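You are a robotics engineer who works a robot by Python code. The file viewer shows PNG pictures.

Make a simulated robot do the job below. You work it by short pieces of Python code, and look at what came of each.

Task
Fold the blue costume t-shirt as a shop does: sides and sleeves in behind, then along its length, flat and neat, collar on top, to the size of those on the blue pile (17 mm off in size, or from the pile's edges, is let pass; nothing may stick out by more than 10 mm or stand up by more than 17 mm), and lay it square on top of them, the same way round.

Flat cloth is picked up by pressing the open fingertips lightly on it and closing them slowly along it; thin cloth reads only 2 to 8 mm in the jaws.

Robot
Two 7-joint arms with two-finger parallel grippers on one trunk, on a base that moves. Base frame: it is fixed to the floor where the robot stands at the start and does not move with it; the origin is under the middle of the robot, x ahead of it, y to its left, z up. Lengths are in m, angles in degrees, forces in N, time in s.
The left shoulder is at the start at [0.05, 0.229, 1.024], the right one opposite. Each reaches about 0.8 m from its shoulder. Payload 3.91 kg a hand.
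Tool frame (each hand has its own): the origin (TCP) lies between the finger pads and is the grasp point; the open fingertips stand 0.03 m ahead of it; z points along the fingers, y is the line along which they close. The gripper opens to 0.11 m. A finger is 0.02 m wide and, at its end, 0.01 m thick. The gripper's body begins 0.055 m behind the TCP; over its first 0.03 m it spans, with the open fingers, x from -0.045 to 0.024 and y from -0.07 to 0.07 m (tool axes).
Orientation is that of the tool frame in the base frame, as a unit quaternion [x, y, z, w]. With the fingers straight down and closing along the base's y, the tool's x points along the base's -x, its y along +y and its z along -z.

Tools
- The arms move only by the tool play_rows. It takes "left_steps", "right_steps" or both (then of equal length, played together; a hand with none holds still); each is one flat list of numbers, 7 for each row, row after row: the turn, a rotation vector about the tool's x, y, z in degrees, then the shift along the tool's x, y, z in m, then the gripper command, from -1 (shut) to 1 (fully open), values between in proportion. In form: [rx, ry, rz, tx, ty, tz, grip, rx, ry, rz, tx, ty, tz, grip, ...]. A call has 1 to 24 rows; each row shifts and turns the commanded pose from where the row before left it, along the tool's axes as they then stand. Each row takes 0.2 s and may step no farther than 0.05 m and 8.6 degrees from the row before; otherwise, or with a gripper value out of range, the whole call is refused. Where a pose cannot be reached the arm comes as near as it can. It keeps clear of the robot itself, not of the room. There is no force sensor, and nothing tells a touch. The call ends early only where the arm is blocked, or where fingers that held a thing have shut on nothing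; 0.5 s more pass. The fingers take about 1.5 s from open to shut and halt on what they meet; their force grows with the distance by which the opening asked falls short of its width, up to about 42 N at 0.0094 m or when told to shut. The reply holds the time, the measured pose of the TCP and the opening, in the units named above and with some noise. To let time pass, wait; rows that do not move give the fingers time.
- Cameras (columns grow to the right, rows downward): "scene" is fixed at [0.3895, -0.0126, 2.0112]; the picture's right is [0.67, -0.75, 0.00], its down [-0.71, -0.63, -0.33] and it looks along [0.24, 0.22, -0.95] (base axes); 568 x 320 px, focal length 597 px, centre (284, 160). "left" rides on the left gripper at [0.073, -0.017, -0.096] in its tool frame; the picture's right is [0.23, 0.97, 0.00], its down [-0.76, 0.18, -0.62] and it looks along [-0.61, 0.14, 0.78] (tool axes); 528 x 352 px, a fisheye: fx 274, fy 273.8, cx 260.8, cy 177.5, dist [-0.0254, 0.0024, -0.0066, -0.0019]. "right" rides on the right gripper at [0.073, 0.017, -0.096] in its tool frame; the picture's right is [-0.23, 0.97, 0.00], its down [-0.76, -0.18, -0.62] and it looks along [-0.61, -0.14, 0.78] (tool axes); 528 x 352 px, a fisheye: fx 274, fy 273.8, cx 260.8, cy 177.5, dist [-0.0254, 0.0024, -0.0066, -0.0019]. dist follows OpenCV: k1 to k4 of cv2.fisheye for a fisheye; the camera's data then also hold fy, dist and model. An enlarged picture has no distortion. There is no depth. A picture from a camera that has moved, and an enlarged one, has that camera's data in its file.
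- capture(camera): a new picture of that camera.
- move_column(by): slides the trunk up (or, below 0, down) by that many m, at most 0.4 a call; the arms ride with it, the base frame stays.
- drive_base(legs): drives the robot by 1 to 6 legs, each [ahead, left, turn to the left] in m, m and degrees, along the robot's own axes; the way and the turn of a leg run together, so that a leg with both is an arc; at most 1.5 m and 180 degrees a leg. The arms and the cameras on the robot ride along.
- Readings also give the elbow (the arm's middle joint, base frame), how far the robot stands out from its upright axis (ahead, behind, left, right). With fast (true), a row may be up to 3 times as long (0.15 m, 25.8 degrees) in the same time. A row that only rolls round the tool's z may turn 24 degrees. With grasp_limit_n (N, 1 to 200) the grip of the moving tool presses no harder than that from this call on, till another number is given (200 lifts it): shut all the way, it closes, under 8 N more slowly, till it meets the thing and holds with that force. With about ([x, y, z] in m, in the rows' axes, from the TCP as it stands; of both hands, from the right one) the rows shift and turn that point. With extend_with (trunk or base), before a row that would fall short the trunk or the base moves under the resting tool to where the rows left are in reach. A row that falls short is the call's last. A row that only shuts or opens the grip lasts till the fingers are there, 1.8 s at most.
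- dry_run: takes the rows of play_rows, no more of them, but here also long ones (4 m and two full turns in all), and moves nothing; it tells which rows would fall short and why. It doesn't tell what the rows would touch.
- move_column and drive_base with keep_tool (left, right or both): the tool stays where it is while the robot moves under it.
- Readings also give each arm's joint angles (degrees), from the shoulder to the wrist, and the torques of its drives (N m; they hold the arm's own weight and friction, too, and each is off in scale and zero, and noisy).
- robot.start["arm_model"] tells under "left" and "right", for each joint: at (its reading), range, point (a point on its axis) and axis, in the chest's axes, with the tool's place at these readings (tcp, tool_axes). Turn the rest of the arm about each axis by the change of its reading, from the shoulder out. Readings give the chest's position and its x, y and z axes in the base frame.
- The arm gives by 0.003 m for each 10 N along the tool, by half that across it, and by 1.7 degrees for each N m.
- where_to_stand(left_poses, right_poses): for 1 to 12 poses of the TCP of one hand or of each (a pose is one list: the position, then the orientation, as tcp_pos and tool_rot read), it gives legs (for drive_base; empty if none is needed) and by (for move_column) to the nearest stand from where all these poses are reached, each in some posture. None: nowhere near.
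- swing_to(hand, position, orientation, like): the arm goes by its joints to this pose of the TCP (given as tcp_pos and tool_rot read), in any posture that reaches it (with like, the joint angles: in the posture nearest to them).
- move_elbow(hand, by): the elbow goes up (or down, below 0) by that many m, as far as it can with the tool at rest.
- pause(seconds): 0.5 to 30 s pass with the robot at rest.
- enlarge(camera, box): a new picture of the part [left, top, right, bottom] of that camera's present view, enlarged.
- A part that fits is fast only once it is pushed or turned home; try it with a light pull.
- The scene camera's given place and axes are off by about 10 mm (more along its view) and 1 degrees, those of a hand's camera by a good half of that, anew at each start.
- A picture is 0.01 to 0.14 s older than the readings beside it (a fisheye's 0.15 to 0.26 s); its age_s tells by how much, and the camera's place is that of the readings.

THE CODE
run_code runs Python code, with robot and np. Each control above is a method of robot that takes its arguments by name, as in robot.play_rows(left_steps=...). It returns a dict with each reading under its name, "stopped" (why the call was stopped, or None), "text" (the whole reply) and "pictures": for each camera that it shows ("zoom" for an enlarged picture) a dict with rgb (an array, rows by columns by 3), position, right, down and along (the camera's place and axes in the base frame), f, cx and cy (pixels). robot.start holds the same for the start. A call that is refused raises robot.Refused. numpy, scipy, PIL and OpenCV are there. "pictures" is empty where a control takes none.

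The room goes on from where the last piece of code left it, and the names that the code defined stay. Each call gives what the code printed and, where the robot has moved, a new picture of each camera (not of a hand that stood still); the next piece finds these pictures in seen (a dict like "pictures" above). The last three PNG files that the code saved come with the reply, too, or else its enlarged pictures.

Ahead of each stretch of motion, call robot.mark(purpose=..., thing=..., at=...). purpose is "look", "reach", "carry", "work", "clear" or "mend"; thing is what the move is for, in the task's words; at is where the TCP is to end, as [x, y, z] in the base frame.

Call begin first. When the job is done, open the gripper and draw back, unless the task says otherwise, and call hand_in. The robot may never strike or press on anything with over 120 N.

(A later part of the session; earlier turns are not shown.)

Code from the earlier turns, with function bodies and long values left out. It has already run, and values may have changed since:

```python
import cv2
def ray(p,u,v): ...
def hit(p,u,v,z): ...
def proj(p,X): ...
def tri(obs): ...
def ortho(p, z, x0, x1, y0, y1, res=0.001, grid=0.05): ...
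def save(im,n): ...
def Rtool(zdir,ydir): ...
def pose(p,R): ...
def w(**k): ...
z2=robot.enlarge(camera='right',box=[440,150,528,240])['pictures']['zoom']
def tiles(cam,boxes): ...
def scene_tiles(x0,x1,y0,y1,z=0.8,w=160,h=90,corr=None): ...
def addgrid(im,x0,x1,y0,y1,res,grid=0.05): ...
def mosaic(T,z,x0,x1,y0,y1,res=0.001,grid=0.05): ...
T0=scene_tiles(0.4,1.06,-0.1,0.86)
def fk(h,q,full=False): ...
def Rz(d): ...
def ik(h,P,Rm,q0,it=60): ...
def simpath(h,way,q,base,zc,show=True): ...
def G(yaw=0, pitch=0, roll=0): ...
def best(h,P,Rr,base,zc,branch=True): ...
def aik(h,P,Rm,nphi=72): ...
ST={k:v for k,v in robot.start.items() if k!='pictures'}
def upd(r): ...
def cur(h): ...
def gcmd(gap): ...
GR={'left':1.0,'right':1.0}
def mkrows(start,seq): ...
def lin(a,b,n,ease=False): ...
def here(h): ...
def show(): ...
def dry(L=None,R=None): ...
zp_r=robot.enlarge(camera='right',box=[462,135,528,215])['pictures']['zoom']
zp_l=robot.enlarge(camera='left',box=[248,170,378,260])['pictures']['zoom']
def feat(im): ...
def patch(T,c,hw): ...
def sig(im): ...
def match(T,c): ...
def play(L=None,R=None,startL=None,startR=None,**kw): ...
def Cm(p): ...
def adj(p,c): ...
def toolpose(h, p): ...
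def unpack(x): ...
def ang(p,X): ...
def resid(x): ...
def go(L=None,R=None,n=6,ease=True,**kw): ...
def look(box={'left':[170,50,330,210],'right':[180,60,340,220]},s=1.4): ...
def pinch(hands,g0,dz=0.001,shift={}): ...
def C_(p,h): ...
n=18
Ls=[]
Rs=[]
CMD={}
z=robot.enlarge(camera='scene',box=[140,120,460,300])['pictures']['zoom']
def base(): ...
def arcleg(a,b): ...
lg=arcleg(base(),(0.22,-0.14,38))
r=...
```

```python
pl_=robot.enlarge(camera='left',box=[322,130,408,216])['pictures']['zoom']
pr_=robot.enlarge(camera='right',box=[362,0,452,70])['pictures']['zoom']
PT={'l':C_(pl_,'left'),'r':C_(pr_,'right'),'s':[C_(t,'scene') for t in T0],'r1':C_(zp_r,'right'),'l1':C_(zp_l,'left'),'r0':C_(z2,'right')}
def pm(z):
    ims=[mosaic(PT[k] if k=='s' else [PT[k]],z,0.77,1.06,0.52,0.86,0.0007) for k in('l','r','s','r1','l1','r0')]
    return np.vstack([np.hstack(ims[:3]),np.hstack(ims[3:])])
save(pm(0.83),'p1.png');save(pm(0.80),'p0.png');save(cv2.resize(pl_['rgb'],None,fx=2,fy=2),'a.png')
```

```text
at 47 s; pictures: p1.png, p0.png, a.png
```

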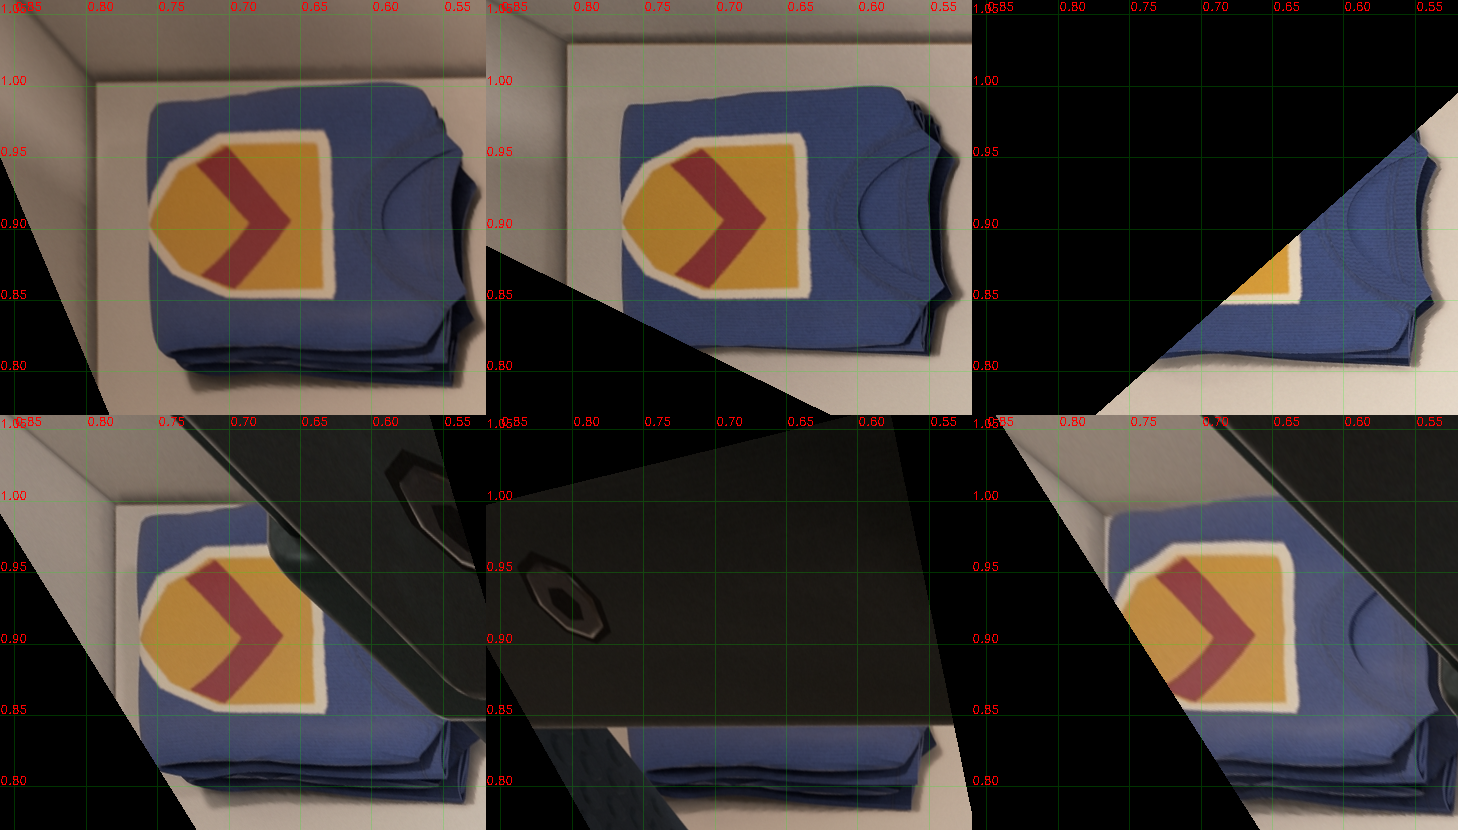

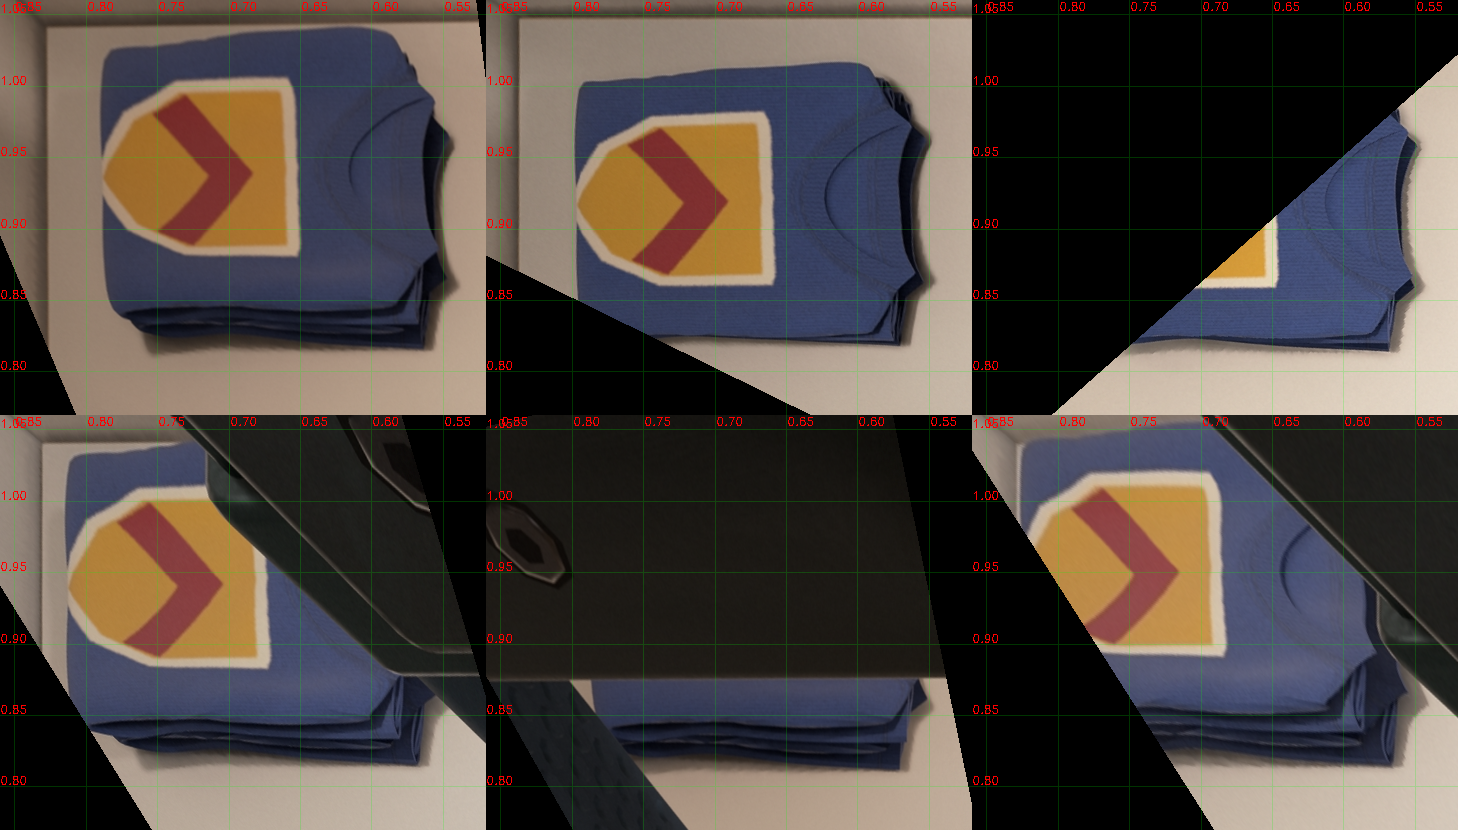

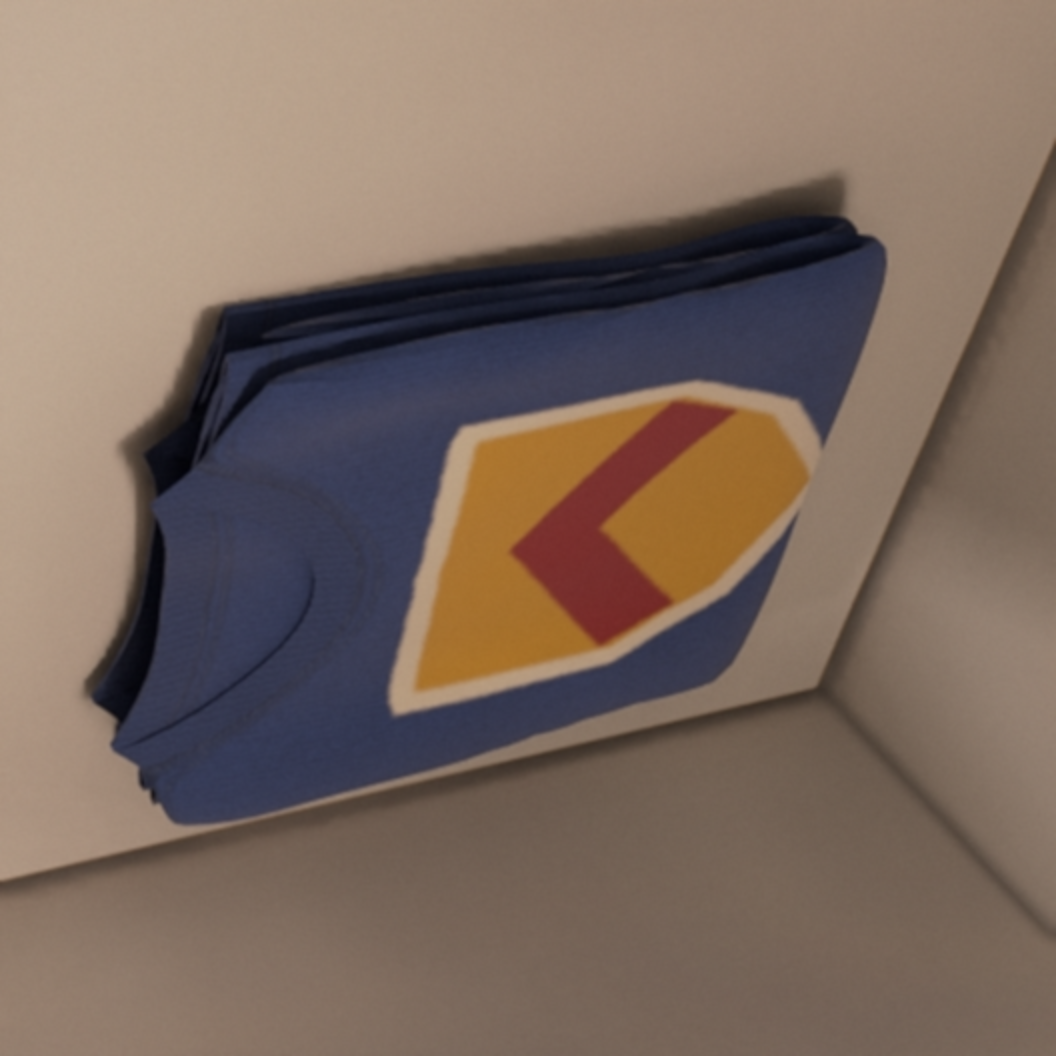

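```python
def tcp(tip,Rr): return np.array(tip,float)-0.03*Rr.apply([0,0,1])
def tip(h): p,r=cur(h);return p+0.03*r.apply([0,0,1])
def W(t,Rr,g=-1.0): return (tcp(t,Rr),Rr,g)
def smooth(seq,start,k=1):
    P=np.array([start[0]]+[s[0] for s in seq])
    for _ in range(k): P[1:-1]=0.25*P[:-2]+0.5*P[1:-1]+0.25*P[2:]
    return [(P[i+1],s[1],s[2]) for i,s in enumerate(seq)]
def path(h,ways,k=1):
    st=CMD.get(h) or cur(h);a=(st[0],st[1],GR[h]);out=[]
    for w_,n in ways: out+=lin(a,w_,n);a=w_
    return smooth(out,st,k)
def run(Ls=None,Rs=None,**kw):
    n=len(Ls or Rs)
    for i in range(0,n,24):
        r=play(Ls[i:i+24] if Ls else None,Rs[i:i+24] if Rs else None,CMD.get('left'),CMD.get('right'),**kw)
        if r['stopped']: break
    return r
XL,XR=0.428,0.750
Ls=path('left',[(W([XL,-0.02,1.222],G(90,10)),12),(W([XL,0.05,1.155],G(90,12)),5),(W([XL,0.13,1.08],G(90,15)),5)],2)
Rs=path('right',[(W([XR,-0.02,1.308],G(90,10)),12),(W([XR,0.05,1.241],G(90,12)),5),(W([XR,0.13,1.166],G(90,15)),5)],2)
dry(Ls,Rs)
for h,s in(('left',Ls),('right',Rs)): simpath(h,[(a[0],a[1]) for a in s[3::4]],ST[h+'_joint angles'],base(),1.224)
```

```text
every row is in reach
l [0.423 0.135 1.25 ] err 0.000/0.000 [ 138   51 -103  117  115  -94  -20] elb [0.12 0.04 1.38] wr [0.41 0.09 1.43]
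l [0.426 0.055 1.251] err 0.000/0.000 [143  50 -98 128 125 -95  -3] elb [0.12 0.02 1.39] wr [0.42 0.02 1.44]
l [ 0.428 -0.013  1.246] err 0.000/0.000 [144  47 -90 135 134 -94  14] elb [0.14 0.02 1.41] wr [ 0.43 -0.05  1.43]
l [0.428 0.03  1.198] err 0.000/0.000 [138  49 -98 138 121 -90  11] elb [0.13 0.04 1.38] wr [ 0.43 -0.01  1.38]
l [0.428 0.091 1.139] err 0.000/0.000 [ 128   51 -107  136  102  -85    7] elb [0.13 0.06 1.35] wr [0.43 0.05 1.32]
r [0.737 0.076 1.336] err 0.000/0.000 [ 151   30 -113   95  -49   90  -39] elb [ 0.92 -0.2   1.46] wr [0.73 0.03 1.52]
r [0.743 0.025 1.337] err 0.000/0.000 [ 151   38 -107  103  -48   95  -39] elb [ 0.95 -0.22  1.45] wr [ 0.74 -0.01  1.52]
r [ 0.749 -0.015  1.332] err 0.000/0.000 [ 151   44 -102  110  -46   98  -40] elb [ 0.97 -0.24  1.43] wr [ 0.75 -0.05  1.52]
r [0.75  0.03  1.284] err 0.000/0.000 [ 143   42 -104  111  -55   91  -39] elb [ 0.97 -0.2   1.41] wr [ 0.75 -0.01  1.47]
r [0.75  0.091 1.225] err 0.000/0.000 [ 132   39 -106  109  -66   82  -40] elb [ 0.97 -0.16  1.39] wr [0.75 0.05 1.41]
at 47 s; pictures: scene
```

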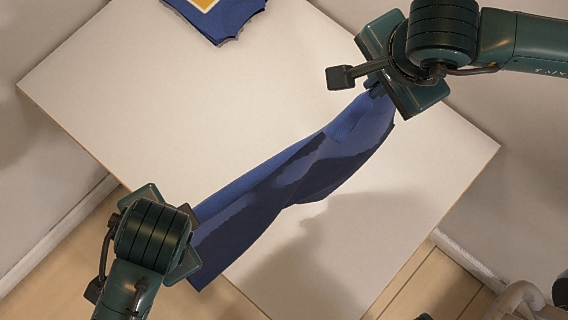

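```python
robot.mark(purpose='carry',thing='blue t-shirt (turn it over)',at=[0.73,0.126,1.335])
r=upd(robot.drive_base(legs=[arcleg(base(),(0.44,-0.285,74))],keep_tool='both'));print(base());CMD={}
Ls=path('left',[(W([XL,-0.02,1.222],G(90,10)),12),(W([XL,0.05,1.155],G(90,12)),5),(W([XL,0.13,1.08],G(90,15)),5)],2)
Rs=path('right',[(W([XR,-0.02,1.308],G(90,10)),12),(W([XR,0.05,1.241],G(90,12)),5),(W([XR,0.13,1.166],G(90,15)),5)],2)
d=dry(Ls,Rs)
simpath('right',[(a[0],a[1]) for a in Rs[3::4]],ST['right_joint angles'],base(),1.224)
robot.mark(purpose='work',thing='blue t-shirt (lay it face down)',at=[XR,0.12,1.195])
if 'every row' in d['text']: r=run(Ls,Rs)
show()
```

```text
[ 0.4408     -0.2846     74.00266228]
every row is in reach
r [0.737 0.076 1.336] err 0.000/0.000 [ 150   37 -116   93  -53   93  -47] elb [ 0.88 -0.22  1.44] wr [0.73 0.03 1.52]
r [0.744 0.026 1.337] err 0.000/0.000 [ 151   45 -111  101  -53   98  -48] elb [ 0.91 -0.24  1.42] wr [ 0.74 -0.01  1.52]
r [ 0.749 -0.015  1.332] err 0.000/0.000 [ 153   51 -108  107  -51  102  -50] elb [ 0.92 -0.27  1.41] wr [ 0.75 -0.05  1.52]
r [0.75  0.03  1.284] err 0.000/0.000 [ 144   50 -108  109  -58   94  -50] elb [ 0.93 -0.24  1.39] wr [ 0.75 -0.01  1.47]
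r [0.75  0.091 1.225] err 0.000/0.000 [ 133   47 -109  106  -68   85  -50] elb [ 0.93 -0.19  1.37] wr [0.75 0.05 1.41]
left at [0.4274 0.1223 1.108 ] err mm [-0.6  0.1 -1. ] deg [ 0.3 -0.   0. ] gap 0.0046 tq [13.22, -0.42, 6.04, -1.62, -0.11, -0.09, 0.01]
right at [0.7501 0.122  1.195 ] err mm [ 0.1 -0.2  0. ] deg [-0.2 -0.   0.1] gap 0.0042 tq [7.41, -2.06, 3.49, -2.52, -0.08, -0.25, -0.18]
left [0.4274, 0.1223, 1.108] [0.0, 0.991, 0.133, 0.0] gap 0.0046 q [126.4, 34.9, -114.7, 124.4, 98.0, -74.7, 9.7] tq [13.22, -0.42, 6.04, -1.62, -0.11, -0.09, 0.01] elb [0.1381, 0.0809, 1.3729]
right [0.7501, 0.122, 1.195] [-0.001, 0.992, 0.129, 0.0] gap 0.0042 q [133.7, 42.2, -118.2, 102.9, -68.0, 75.3, -52.8] tq [7.41, -2.06, 3.49, -2.52, -0.08, -0.25, -0.18] elb [0.912, -0.179, 1.3828]
base [0.4413, -0.2841, 73.9] chest [0.4405, -0.2847, 1.2232] out [0.52, 0.3, 0.46, 0.5] t 54.1
at 54 s; pictures: scene, right, left
```

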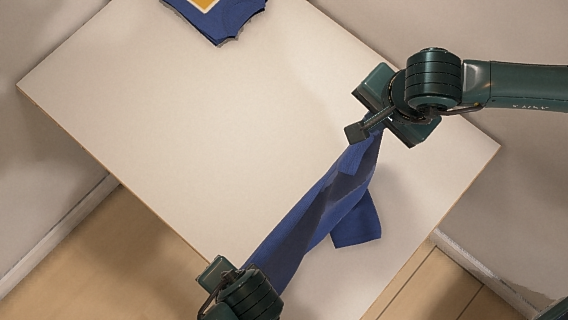

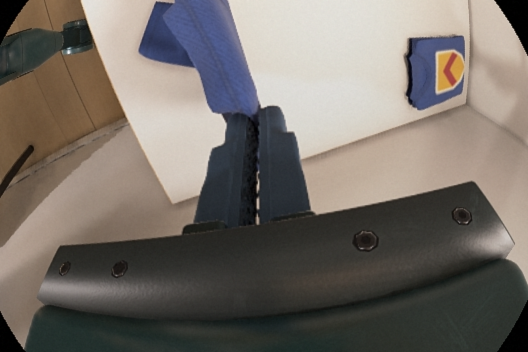

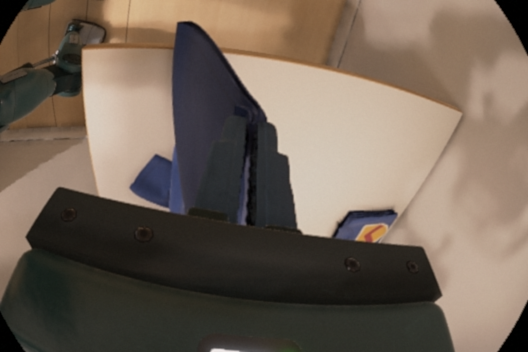

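```python
def top(x0=0.36,x1=0.96,y0=-0.08,y1=0.52,z=0.80,res=0.0006,name='top.png'):
    T=[C_(t,'scene') for t in scene_tiles(x0,x1,y0,y1,z,corr=lambda p:C_(p,'scene'))]
    im=mosaic(T,z,x0,x1,y0,y1,res,0);im=(255*(im/255.)**0.7).astype(np.uint8)
    save(addgrid(im,x0,x1,y0,y1,res),name);return T
T=top();look({'left':[110,0,330,220],'right':[110,0,330,220]})
```

```text
at 56 s; pictures: top.png, look.png
```

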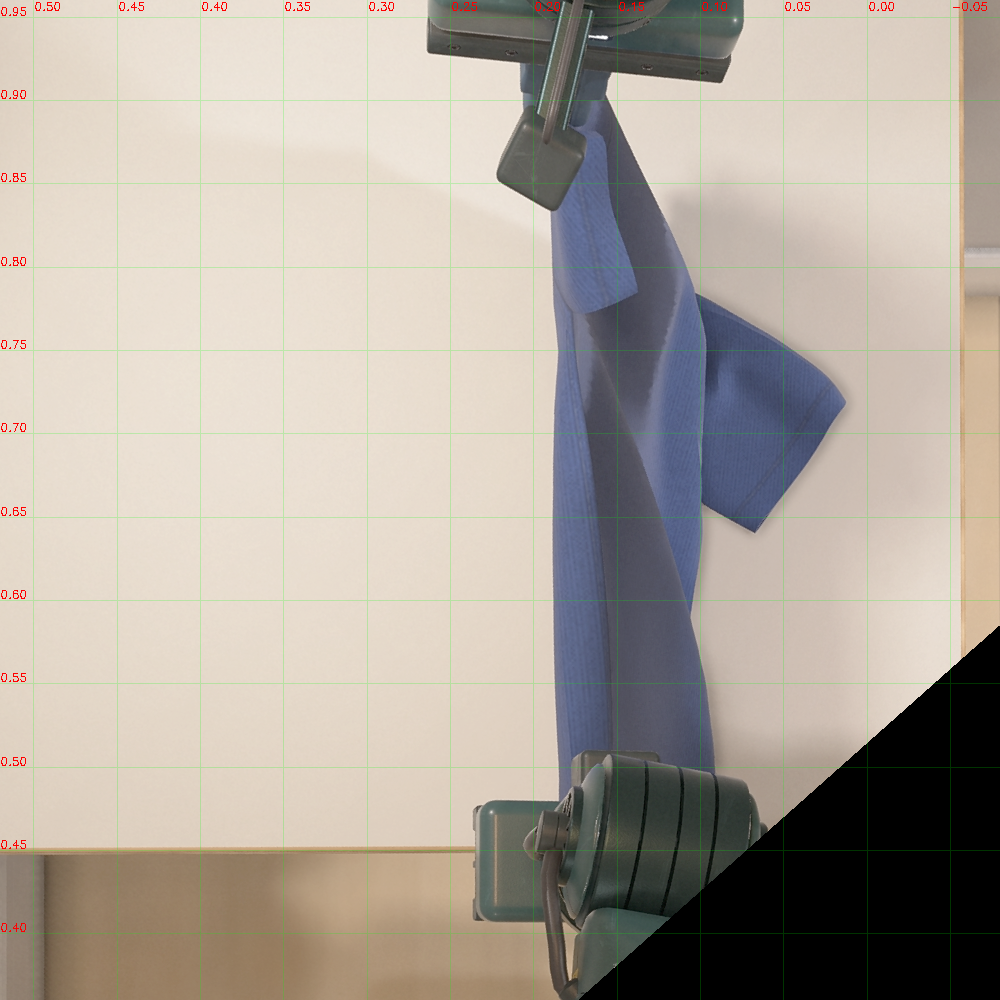

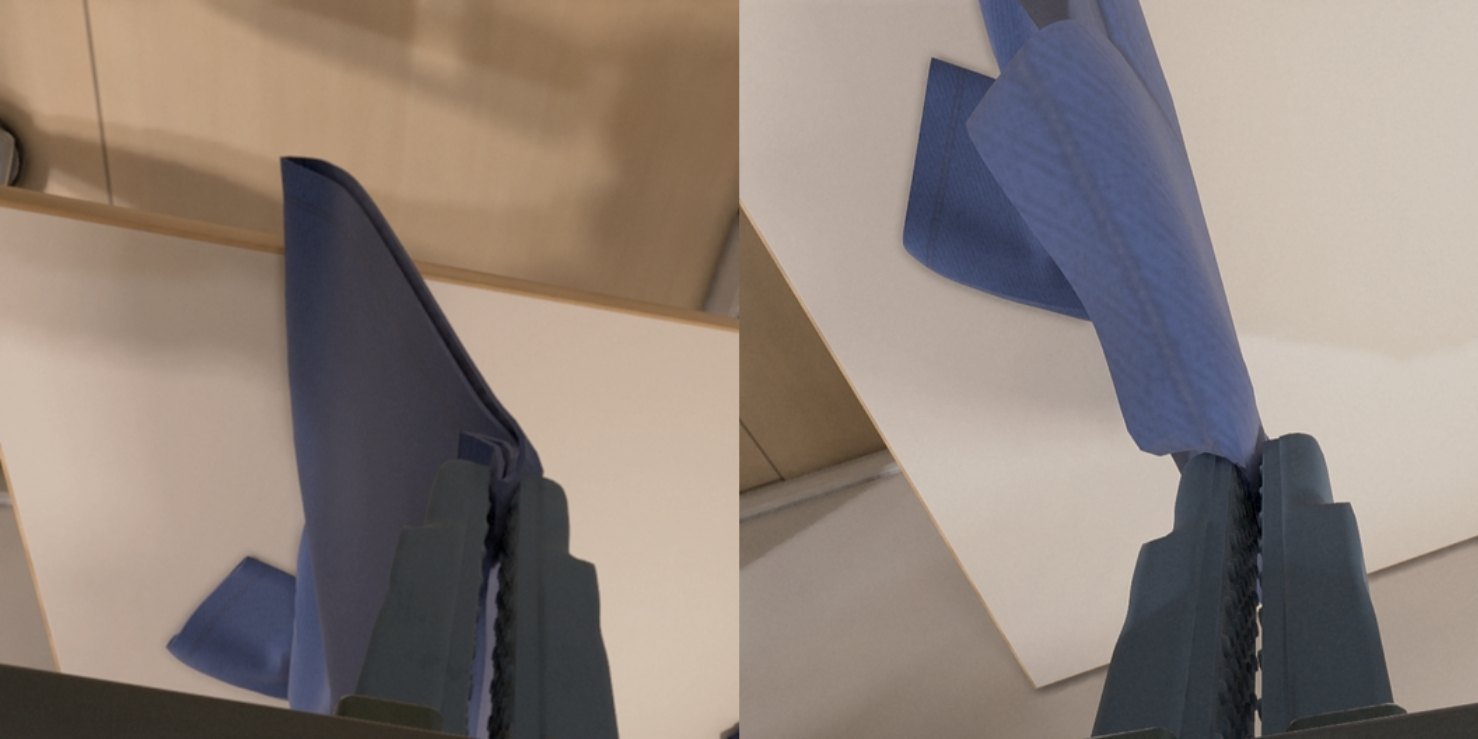

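```python
Ls=path('left',[(W([XL,0.345,0.872],G(90,25)),13)],0)
Rs=path('right',[(W([XR,0.345,0.962],G(90,25)),13)],0)
d=dry(Ls,Rs)
robot.mark(purpose='work',thing='blue t-shirt (lay it face down)',at=[XR,0.332,0.989])
if 'every row' in d['text']: r=run(Ls,Rs)
show();T=top();look({'left':[60,0,330,250],'right':[60,0,330,250]})
```

```text
every row is in reach
left at [0.4276 0.3321 0.8987] err mm [-0.4 -0.2 -0.5] deg [-0.   0.3 -0.2] gap 0.0046 tq [19.01, 0.64, 6.16, -0.87, -0.24, -0.06, 0.02]
right at [0.7493 0.332  0.9884] err mm [-0.7 -0.3 -0.8] deg [-0.2  0.2 -0.1] gap 0.0042 tq [11.26, 0.45, 2.33, -1.66, -0.1, -0.36, -0.17]
left [0.4276, 0.3321, 0.8987] [0.002, 0.976, 0.216, -0.002] gap 0.0046 q [93.4, 25.3, -125.0, 80.5, 70.0, -51.6, -5.3] tq [19.01, 0.64, 6.16, -0.87, -0.24, -0.06, 0.02] elb [0.2, 0.1351, 1.2292]
right [0.7493, 0.332, 0.9884] [0.001, 0.977, 0.215, -0.002] gap 0.0042 q [96.3, 15.4, -118.9, 54.5, -78.3, 48.7, -66.8] tq [11.26, 0.45, 2.33, -1.66, -0.1, -0.36, -0.17] elb [0.8211, -0.027, 1.2469]
base [0.4413, -0.284, 73.9] chest [0.4405, -0.2846, 1.2234] out [0.71, 0.3, 0.42, 0.37] t 58.6
at 59 s; pictures: scene, right, left, top.png, look.png
```

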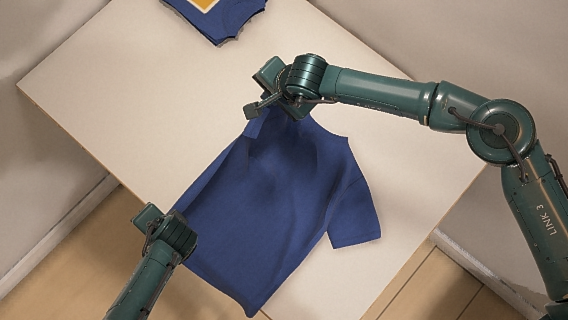

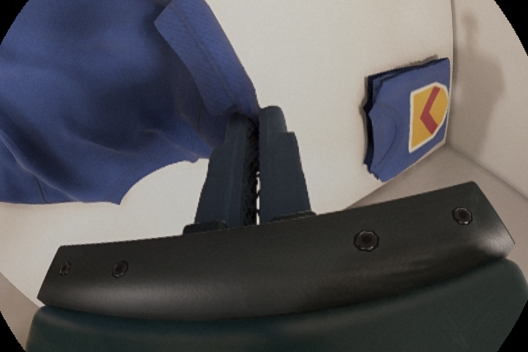

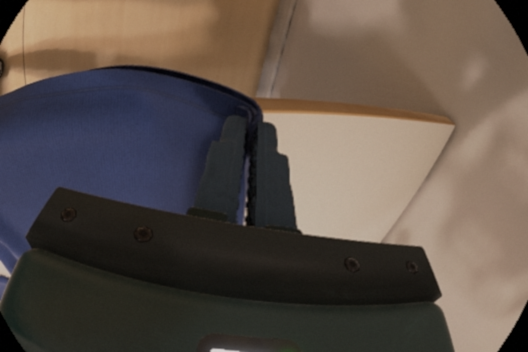

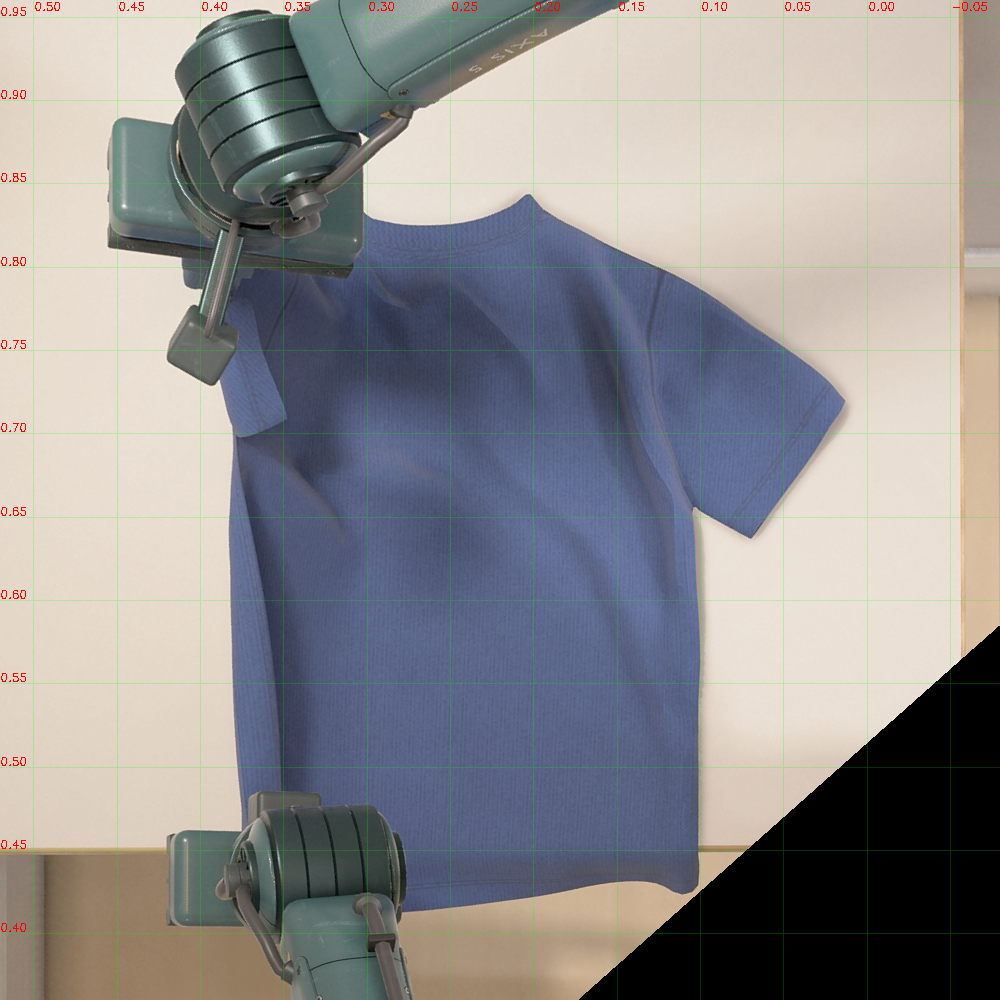

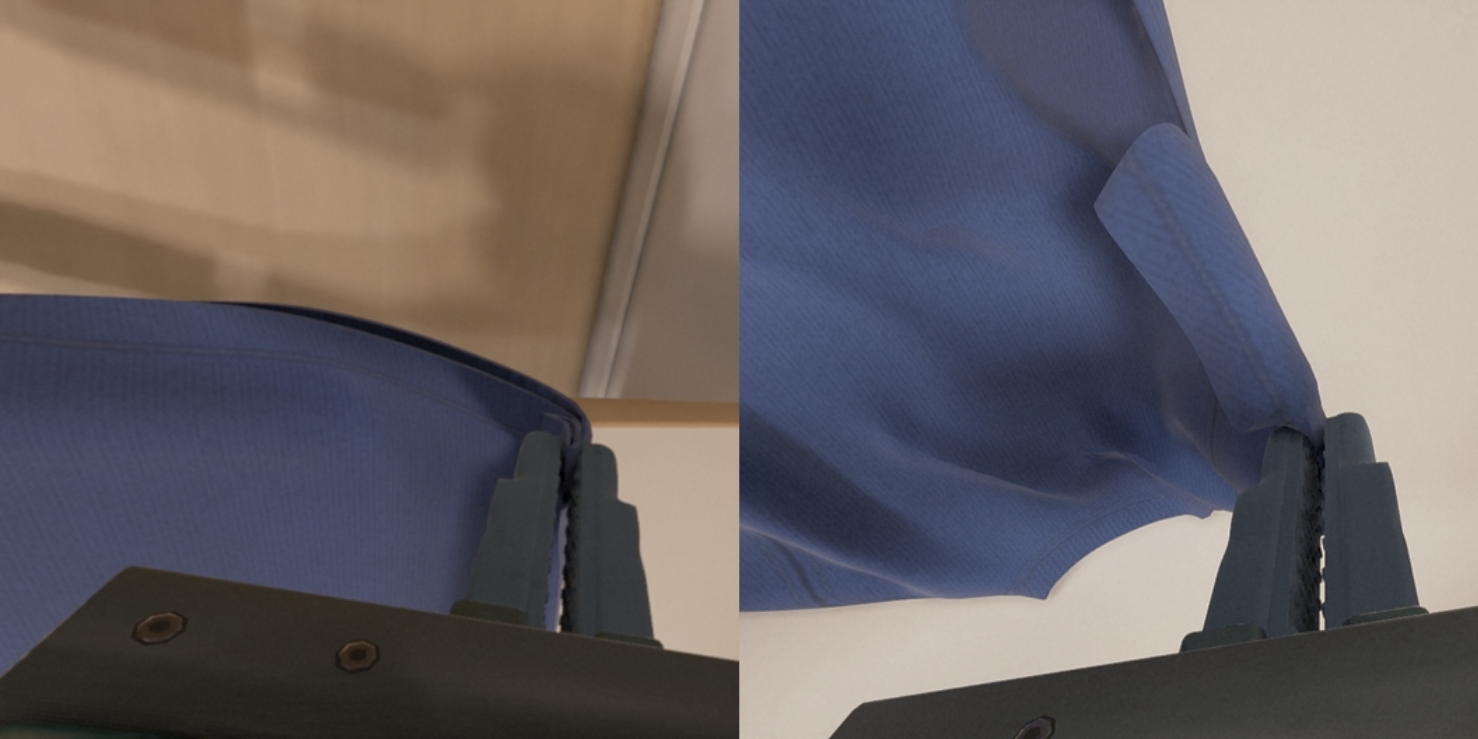

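```python
robot.mark(purpose='work',thing='blue t-shirt (draw it smooth)',at=[0.762,0.455,0.92])
r=upd(robot.drive_base(legs=[arcleg(base(),(0.445,-0.205,74))]));print(base(),tip('left'),tip('right'));CMD={}
Ls=path('left',[(W([0.44,0.405,0.845],G(90,30)),8)],0)
Rs=path('right',[(W([0.762,0.482,0.897],G(90,45)),8)],0)
d=dry(Ls,Rs)
if 'every row' in d['text']: r=run(Ls,Rs)
show();T=top();look({'left':[60,0,330,250],'right':[60,0,330,250]})
```

```text
[ 0.4453     -0.2054     73.89563319] [0.43310873 0.42385882 0.87120173] [0.7550672  0.42269386 0.96127146]
every row is in reach
left at [0.4406 0.3899 0.8716] err mm [ 0.6 -0.1  0.6] deg [ 0.3 -0.1 -0. ] gap 0.0046 tq [17.14, 0.25, 6.5, -0.67, -0.12, -0.04, -0.08]
right at [0.7623 0.4603 0.9183] err mm [ 0.3 -0.5  0.1] deg [ 0.2 -0.1 -0. ] gap 0.0042 tq [11.84, 0.28, 1.58, -2.15, -0.1, -0.51, -0.13]
left [0.4406, 0.3899, 0.8716] [0.0, 0.965, 0.261, 0.001] gap 0.0046 q [88.0, 25.9, -122.8, 85.3, 54.1, -54.3, 7.3] tq [17.14, 0.25, 6.5, -0.67, -0.12, -0.04, -0.08] elb [0.2031, 0.2139, 1.2019]
right [0.7623, 0.4603, 0.9183] [0.0, 0.923, 0.384, 0.001] gap 0.0042 q [85.4, 11.1, -125.2, 45.2, -95.3, 19.8, -52.8] tq [11.84, 0.28, 1.58, -2.15, -0.1, -0.51, -0.13] elb [0.8059, 0.0601, 1.186]
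base [0.4418, -0.205, 73.8] chest [0.4453, -0.206, 1.2224] out [0.76, 0.3, 0.42, 0.34] t 63.0
at 63 s; pictures: scene, right, left, top.png, look.png
```

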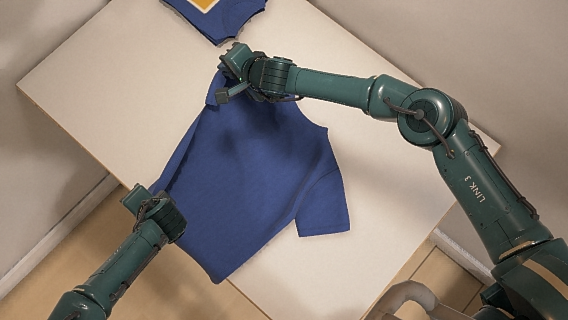

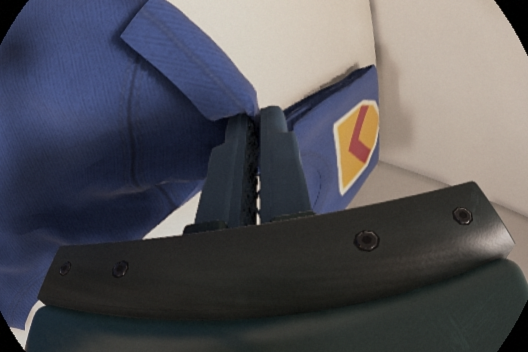

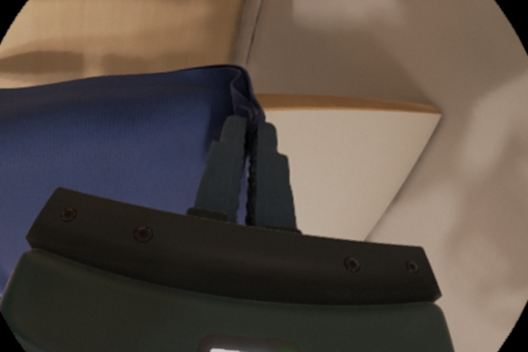

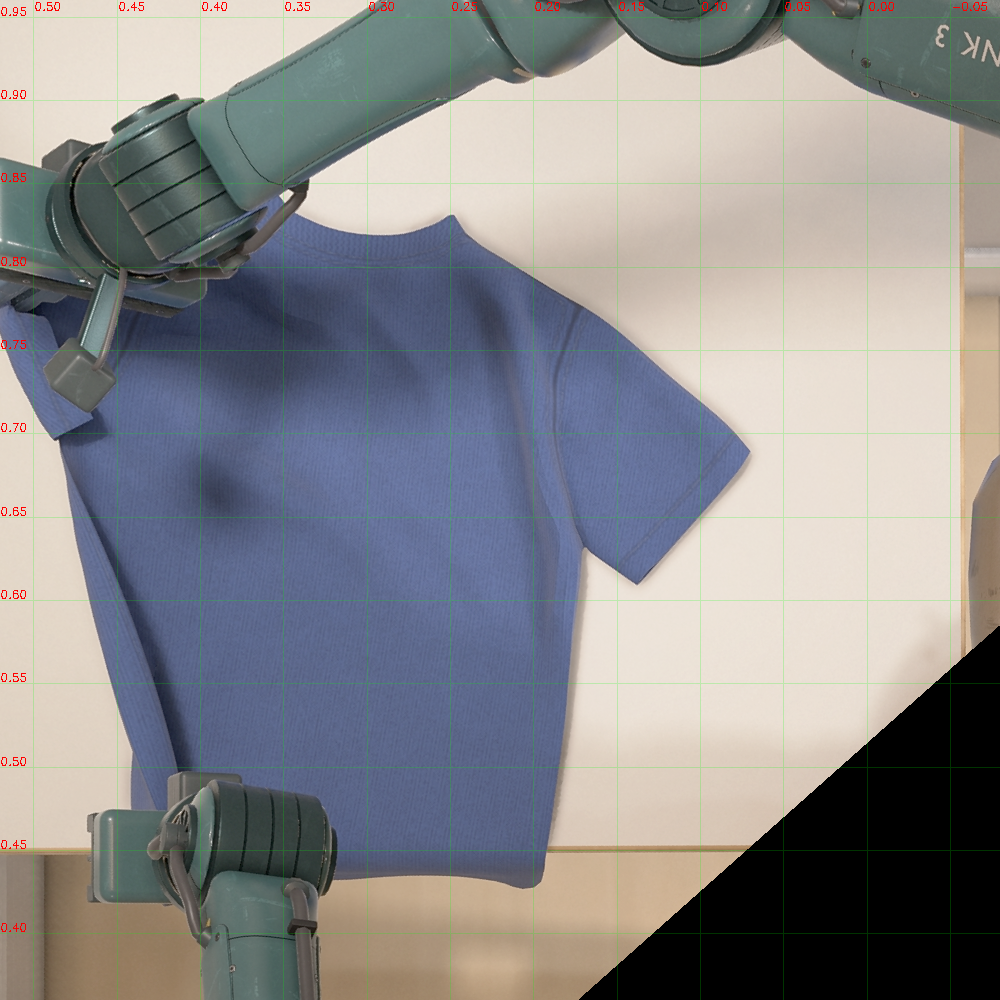

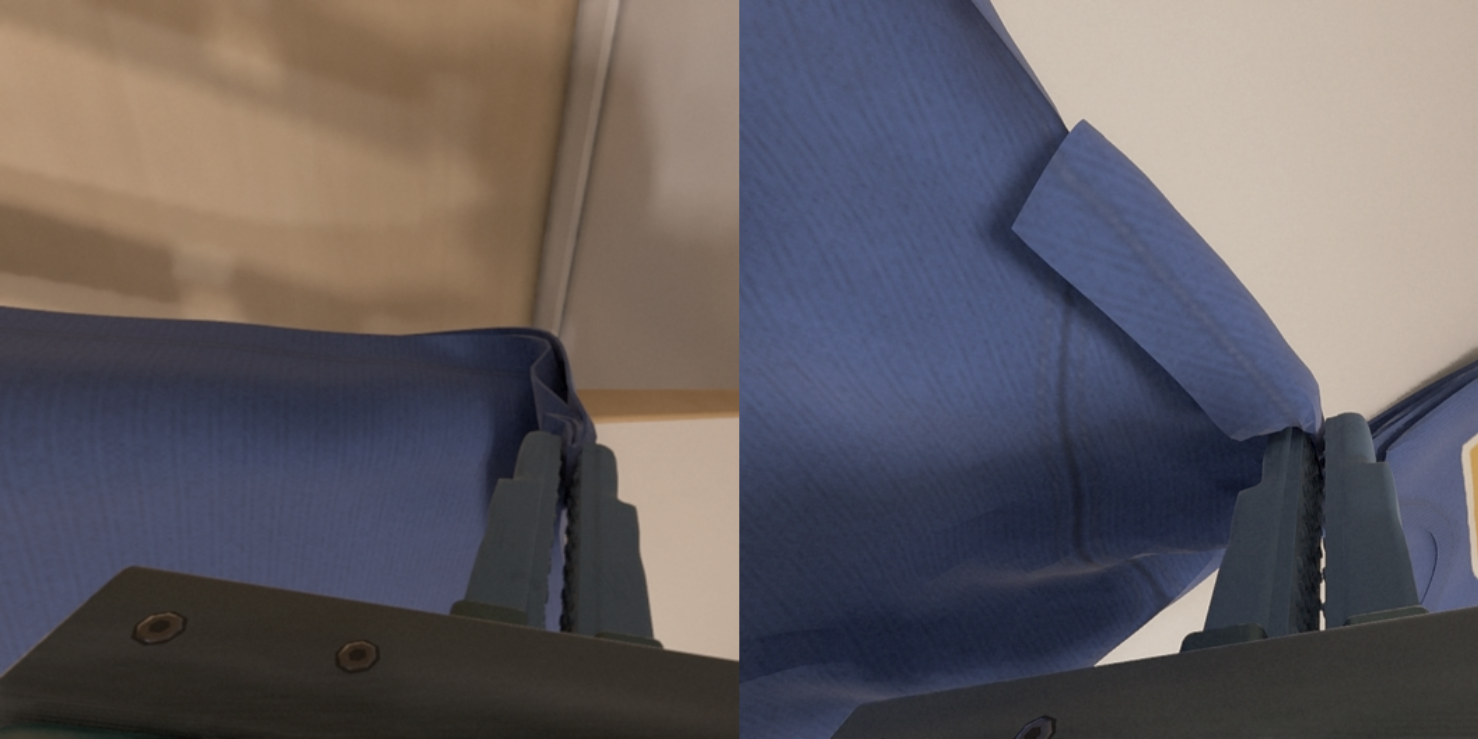

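```python
def frame(C0,deg):
    a=np.radians(deg);u=np.array([np.cos(a),np.sin(a)]);v=np.array([-np.sin(a),np.cos(a)])
    return lambda s,t,z: np.r_[np.array(C0)-s*u+t*v,z]
F=frame([0.839,0.301],-8.5)
Rs=path('right',[(W(F(0.113,0.125,0.905),G(86,28)),3),(W(F(0.113,0.08,0.908),G(84,15)),3),(W(F(0.113,0.025,0.888),G(82,2)),3),(W(F(0.113,-0.015,0.85),G(82,-6)),4)],1)
Ls=path('left',[(W(F(0.427,0.06,0.846),G(86,28)),3),(W(F(0.432,0.065,0.845),G(84,25)),3),(W(F(0.434,0.06,0.84),G(82,22)),3),(W(F(0.434,0.055,0.83),G(82,20)),4)],1)
print([round(float(np.linalg.norm(a[0]+0.03*a[1].apply([0,0,1])-b[0]-0.03*b[1].apply([0,0,1]))),3) for a,b in zip(Ls,Rs)])
d=dry(Ls,Rs)
robot.mark(purpose='work',thing='blue t-shirt (fold first side and sleeve in)',at=[float(v) for v in Rs[-1][0]])
if 'every row' in d['text']: r=run(Ls,Rs)
show();T=top();look({'left':[100,0,370,250],'right':[100,0,370,250]})
```

```text
[0.331, 0.328, 0.326, 0.325, 0.325, 0.325, 0.325, 0.325, 0.326, 0.327, 0.327, 0.328, 0.329]
every row is in reach
left at [0.417  0.409  0.8592] err mm [ 0.5 -0.4  1. ] deg [0.3 0.1 0.2] gap 0.0046 tq [18.35, 0.13, 6.01, -0.92, -0.11, 0.13, -0.02]
right at [0.7257 0.305  0.8797] err mm [ 0.2 -1.  -0.1] deg [ 0.1  0.  -0.2] gap 0.0038 tq [11.02, 0.77, 2.25, -1.08, 0.09, -0.01, -0.17]
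left [0.417, 0.409, 0.8592] [0.067, 0.982, 0.176, 0.011] gap 0.0046 q [87.6, 27.7, -122.8, 76.1, 73.8, -47.1, -20.4] tq [18.35, 0.13, 6.01, -0.92, -0.11, 0.13, -0.02] elb [0.193, 0.2121, 1.2011]
right [0.7257, 0.305, 0.8797] [0.071, 0.996, -0.051, -0.004] gap 0.0038 q [85.9, 11.2, -119.0, 50.3, -70.1, 69.9, -62.8] tq [11.02, 0.77, 2.25, -1.08, 0.09, -0.01, -0.17] elb [0.805, 0.0609, 1.191]
base [0.4418, -0.205, 73.8] chest [0.4451, -0.2058, 1.2233] out [0.64, 0.3, 0.43, 0.34] t 66.2
at 66 s; pictures: scene, right, left, top.png, look.png
```

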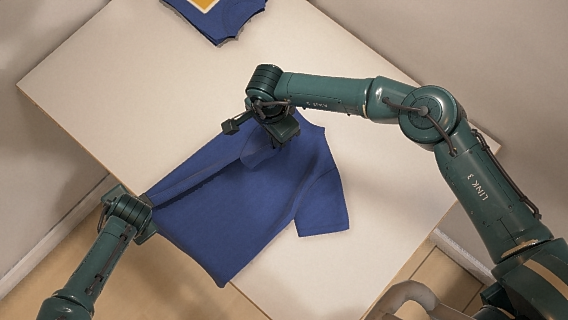

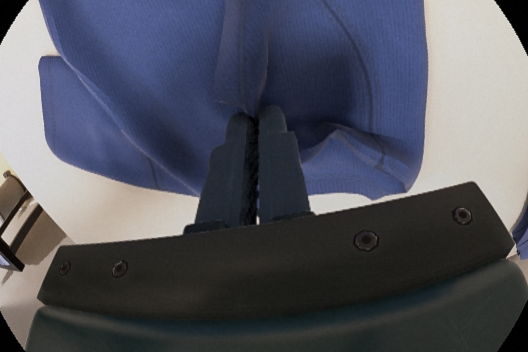

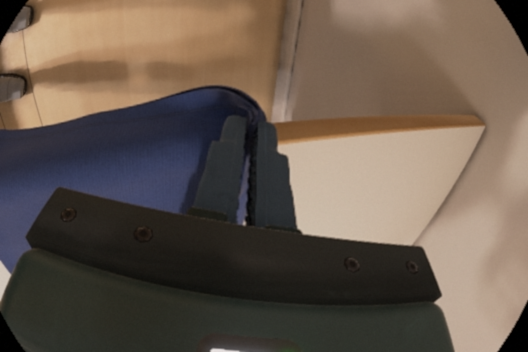

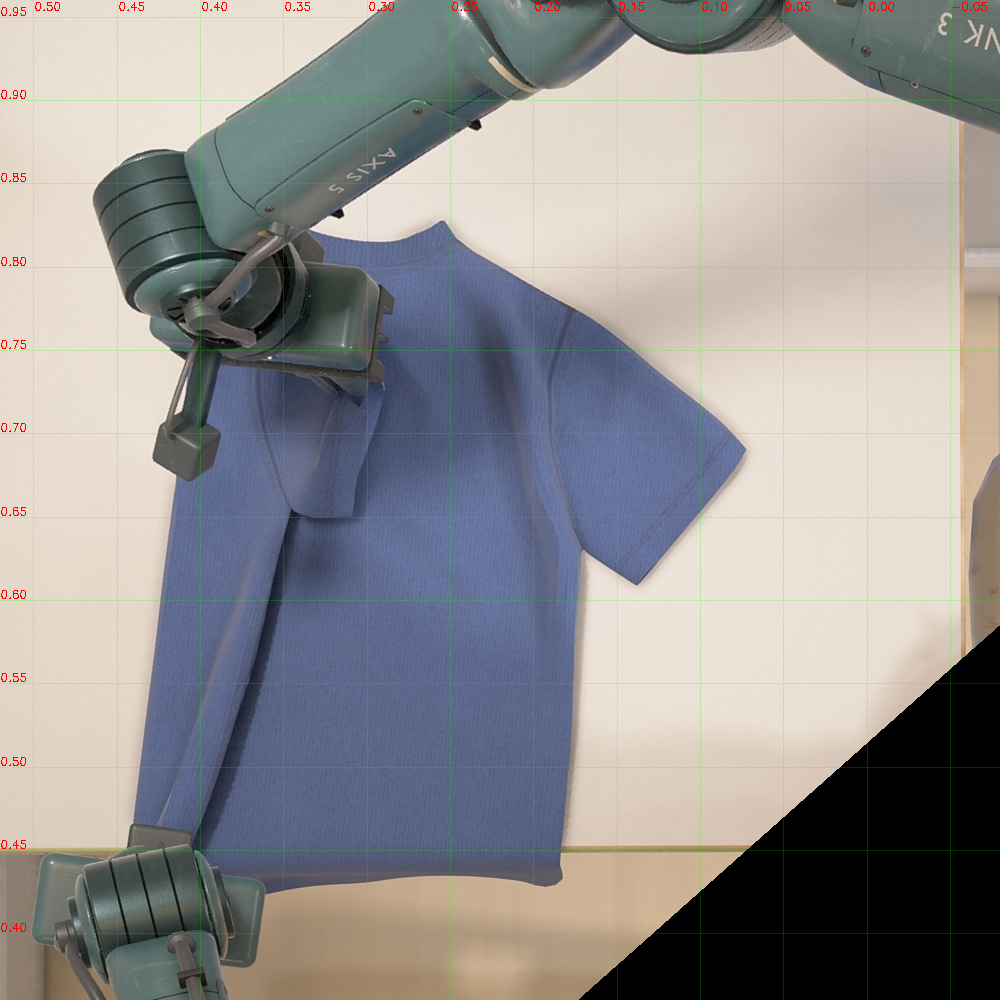

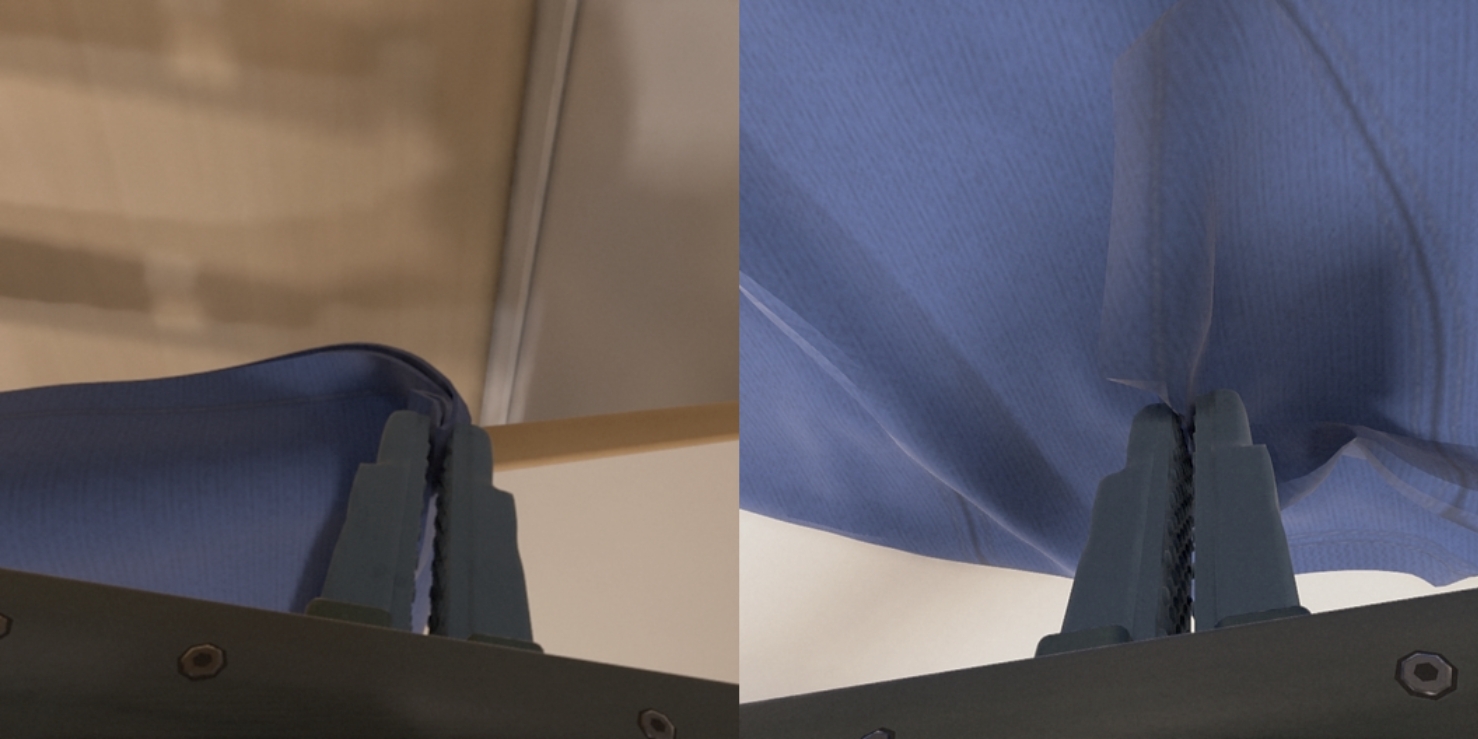

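```python
def handtop(h,boxes,z,x0,x1,y0,y1,res=0.0005,name=None):
    T=[C_(t,h) for t in tiles(h,boxes)]
    im=mosaic(T,z,x0,x1,y0,y1,res,0);im=(255*(im/255.)**0.7).astype(np.uint8);im=addgrid(im,x0,x1,y0,y1,res)
    if name: save(im,name)
    return T
Tq=handtop('right',[[260,0,460,220],[130,30,330,230],[20,30,220,230]],0.803,0.62,0.92,0.05,0.48,0.0004,'a.png')
save(cv2.resize((255*(Tq[0]['rgb']/255.)**0.7).astype(np.uint8),None,fx=1.8,fy=1.8),'b.png')
```

```text
at 66 s; pictures: a.png, b.png
```

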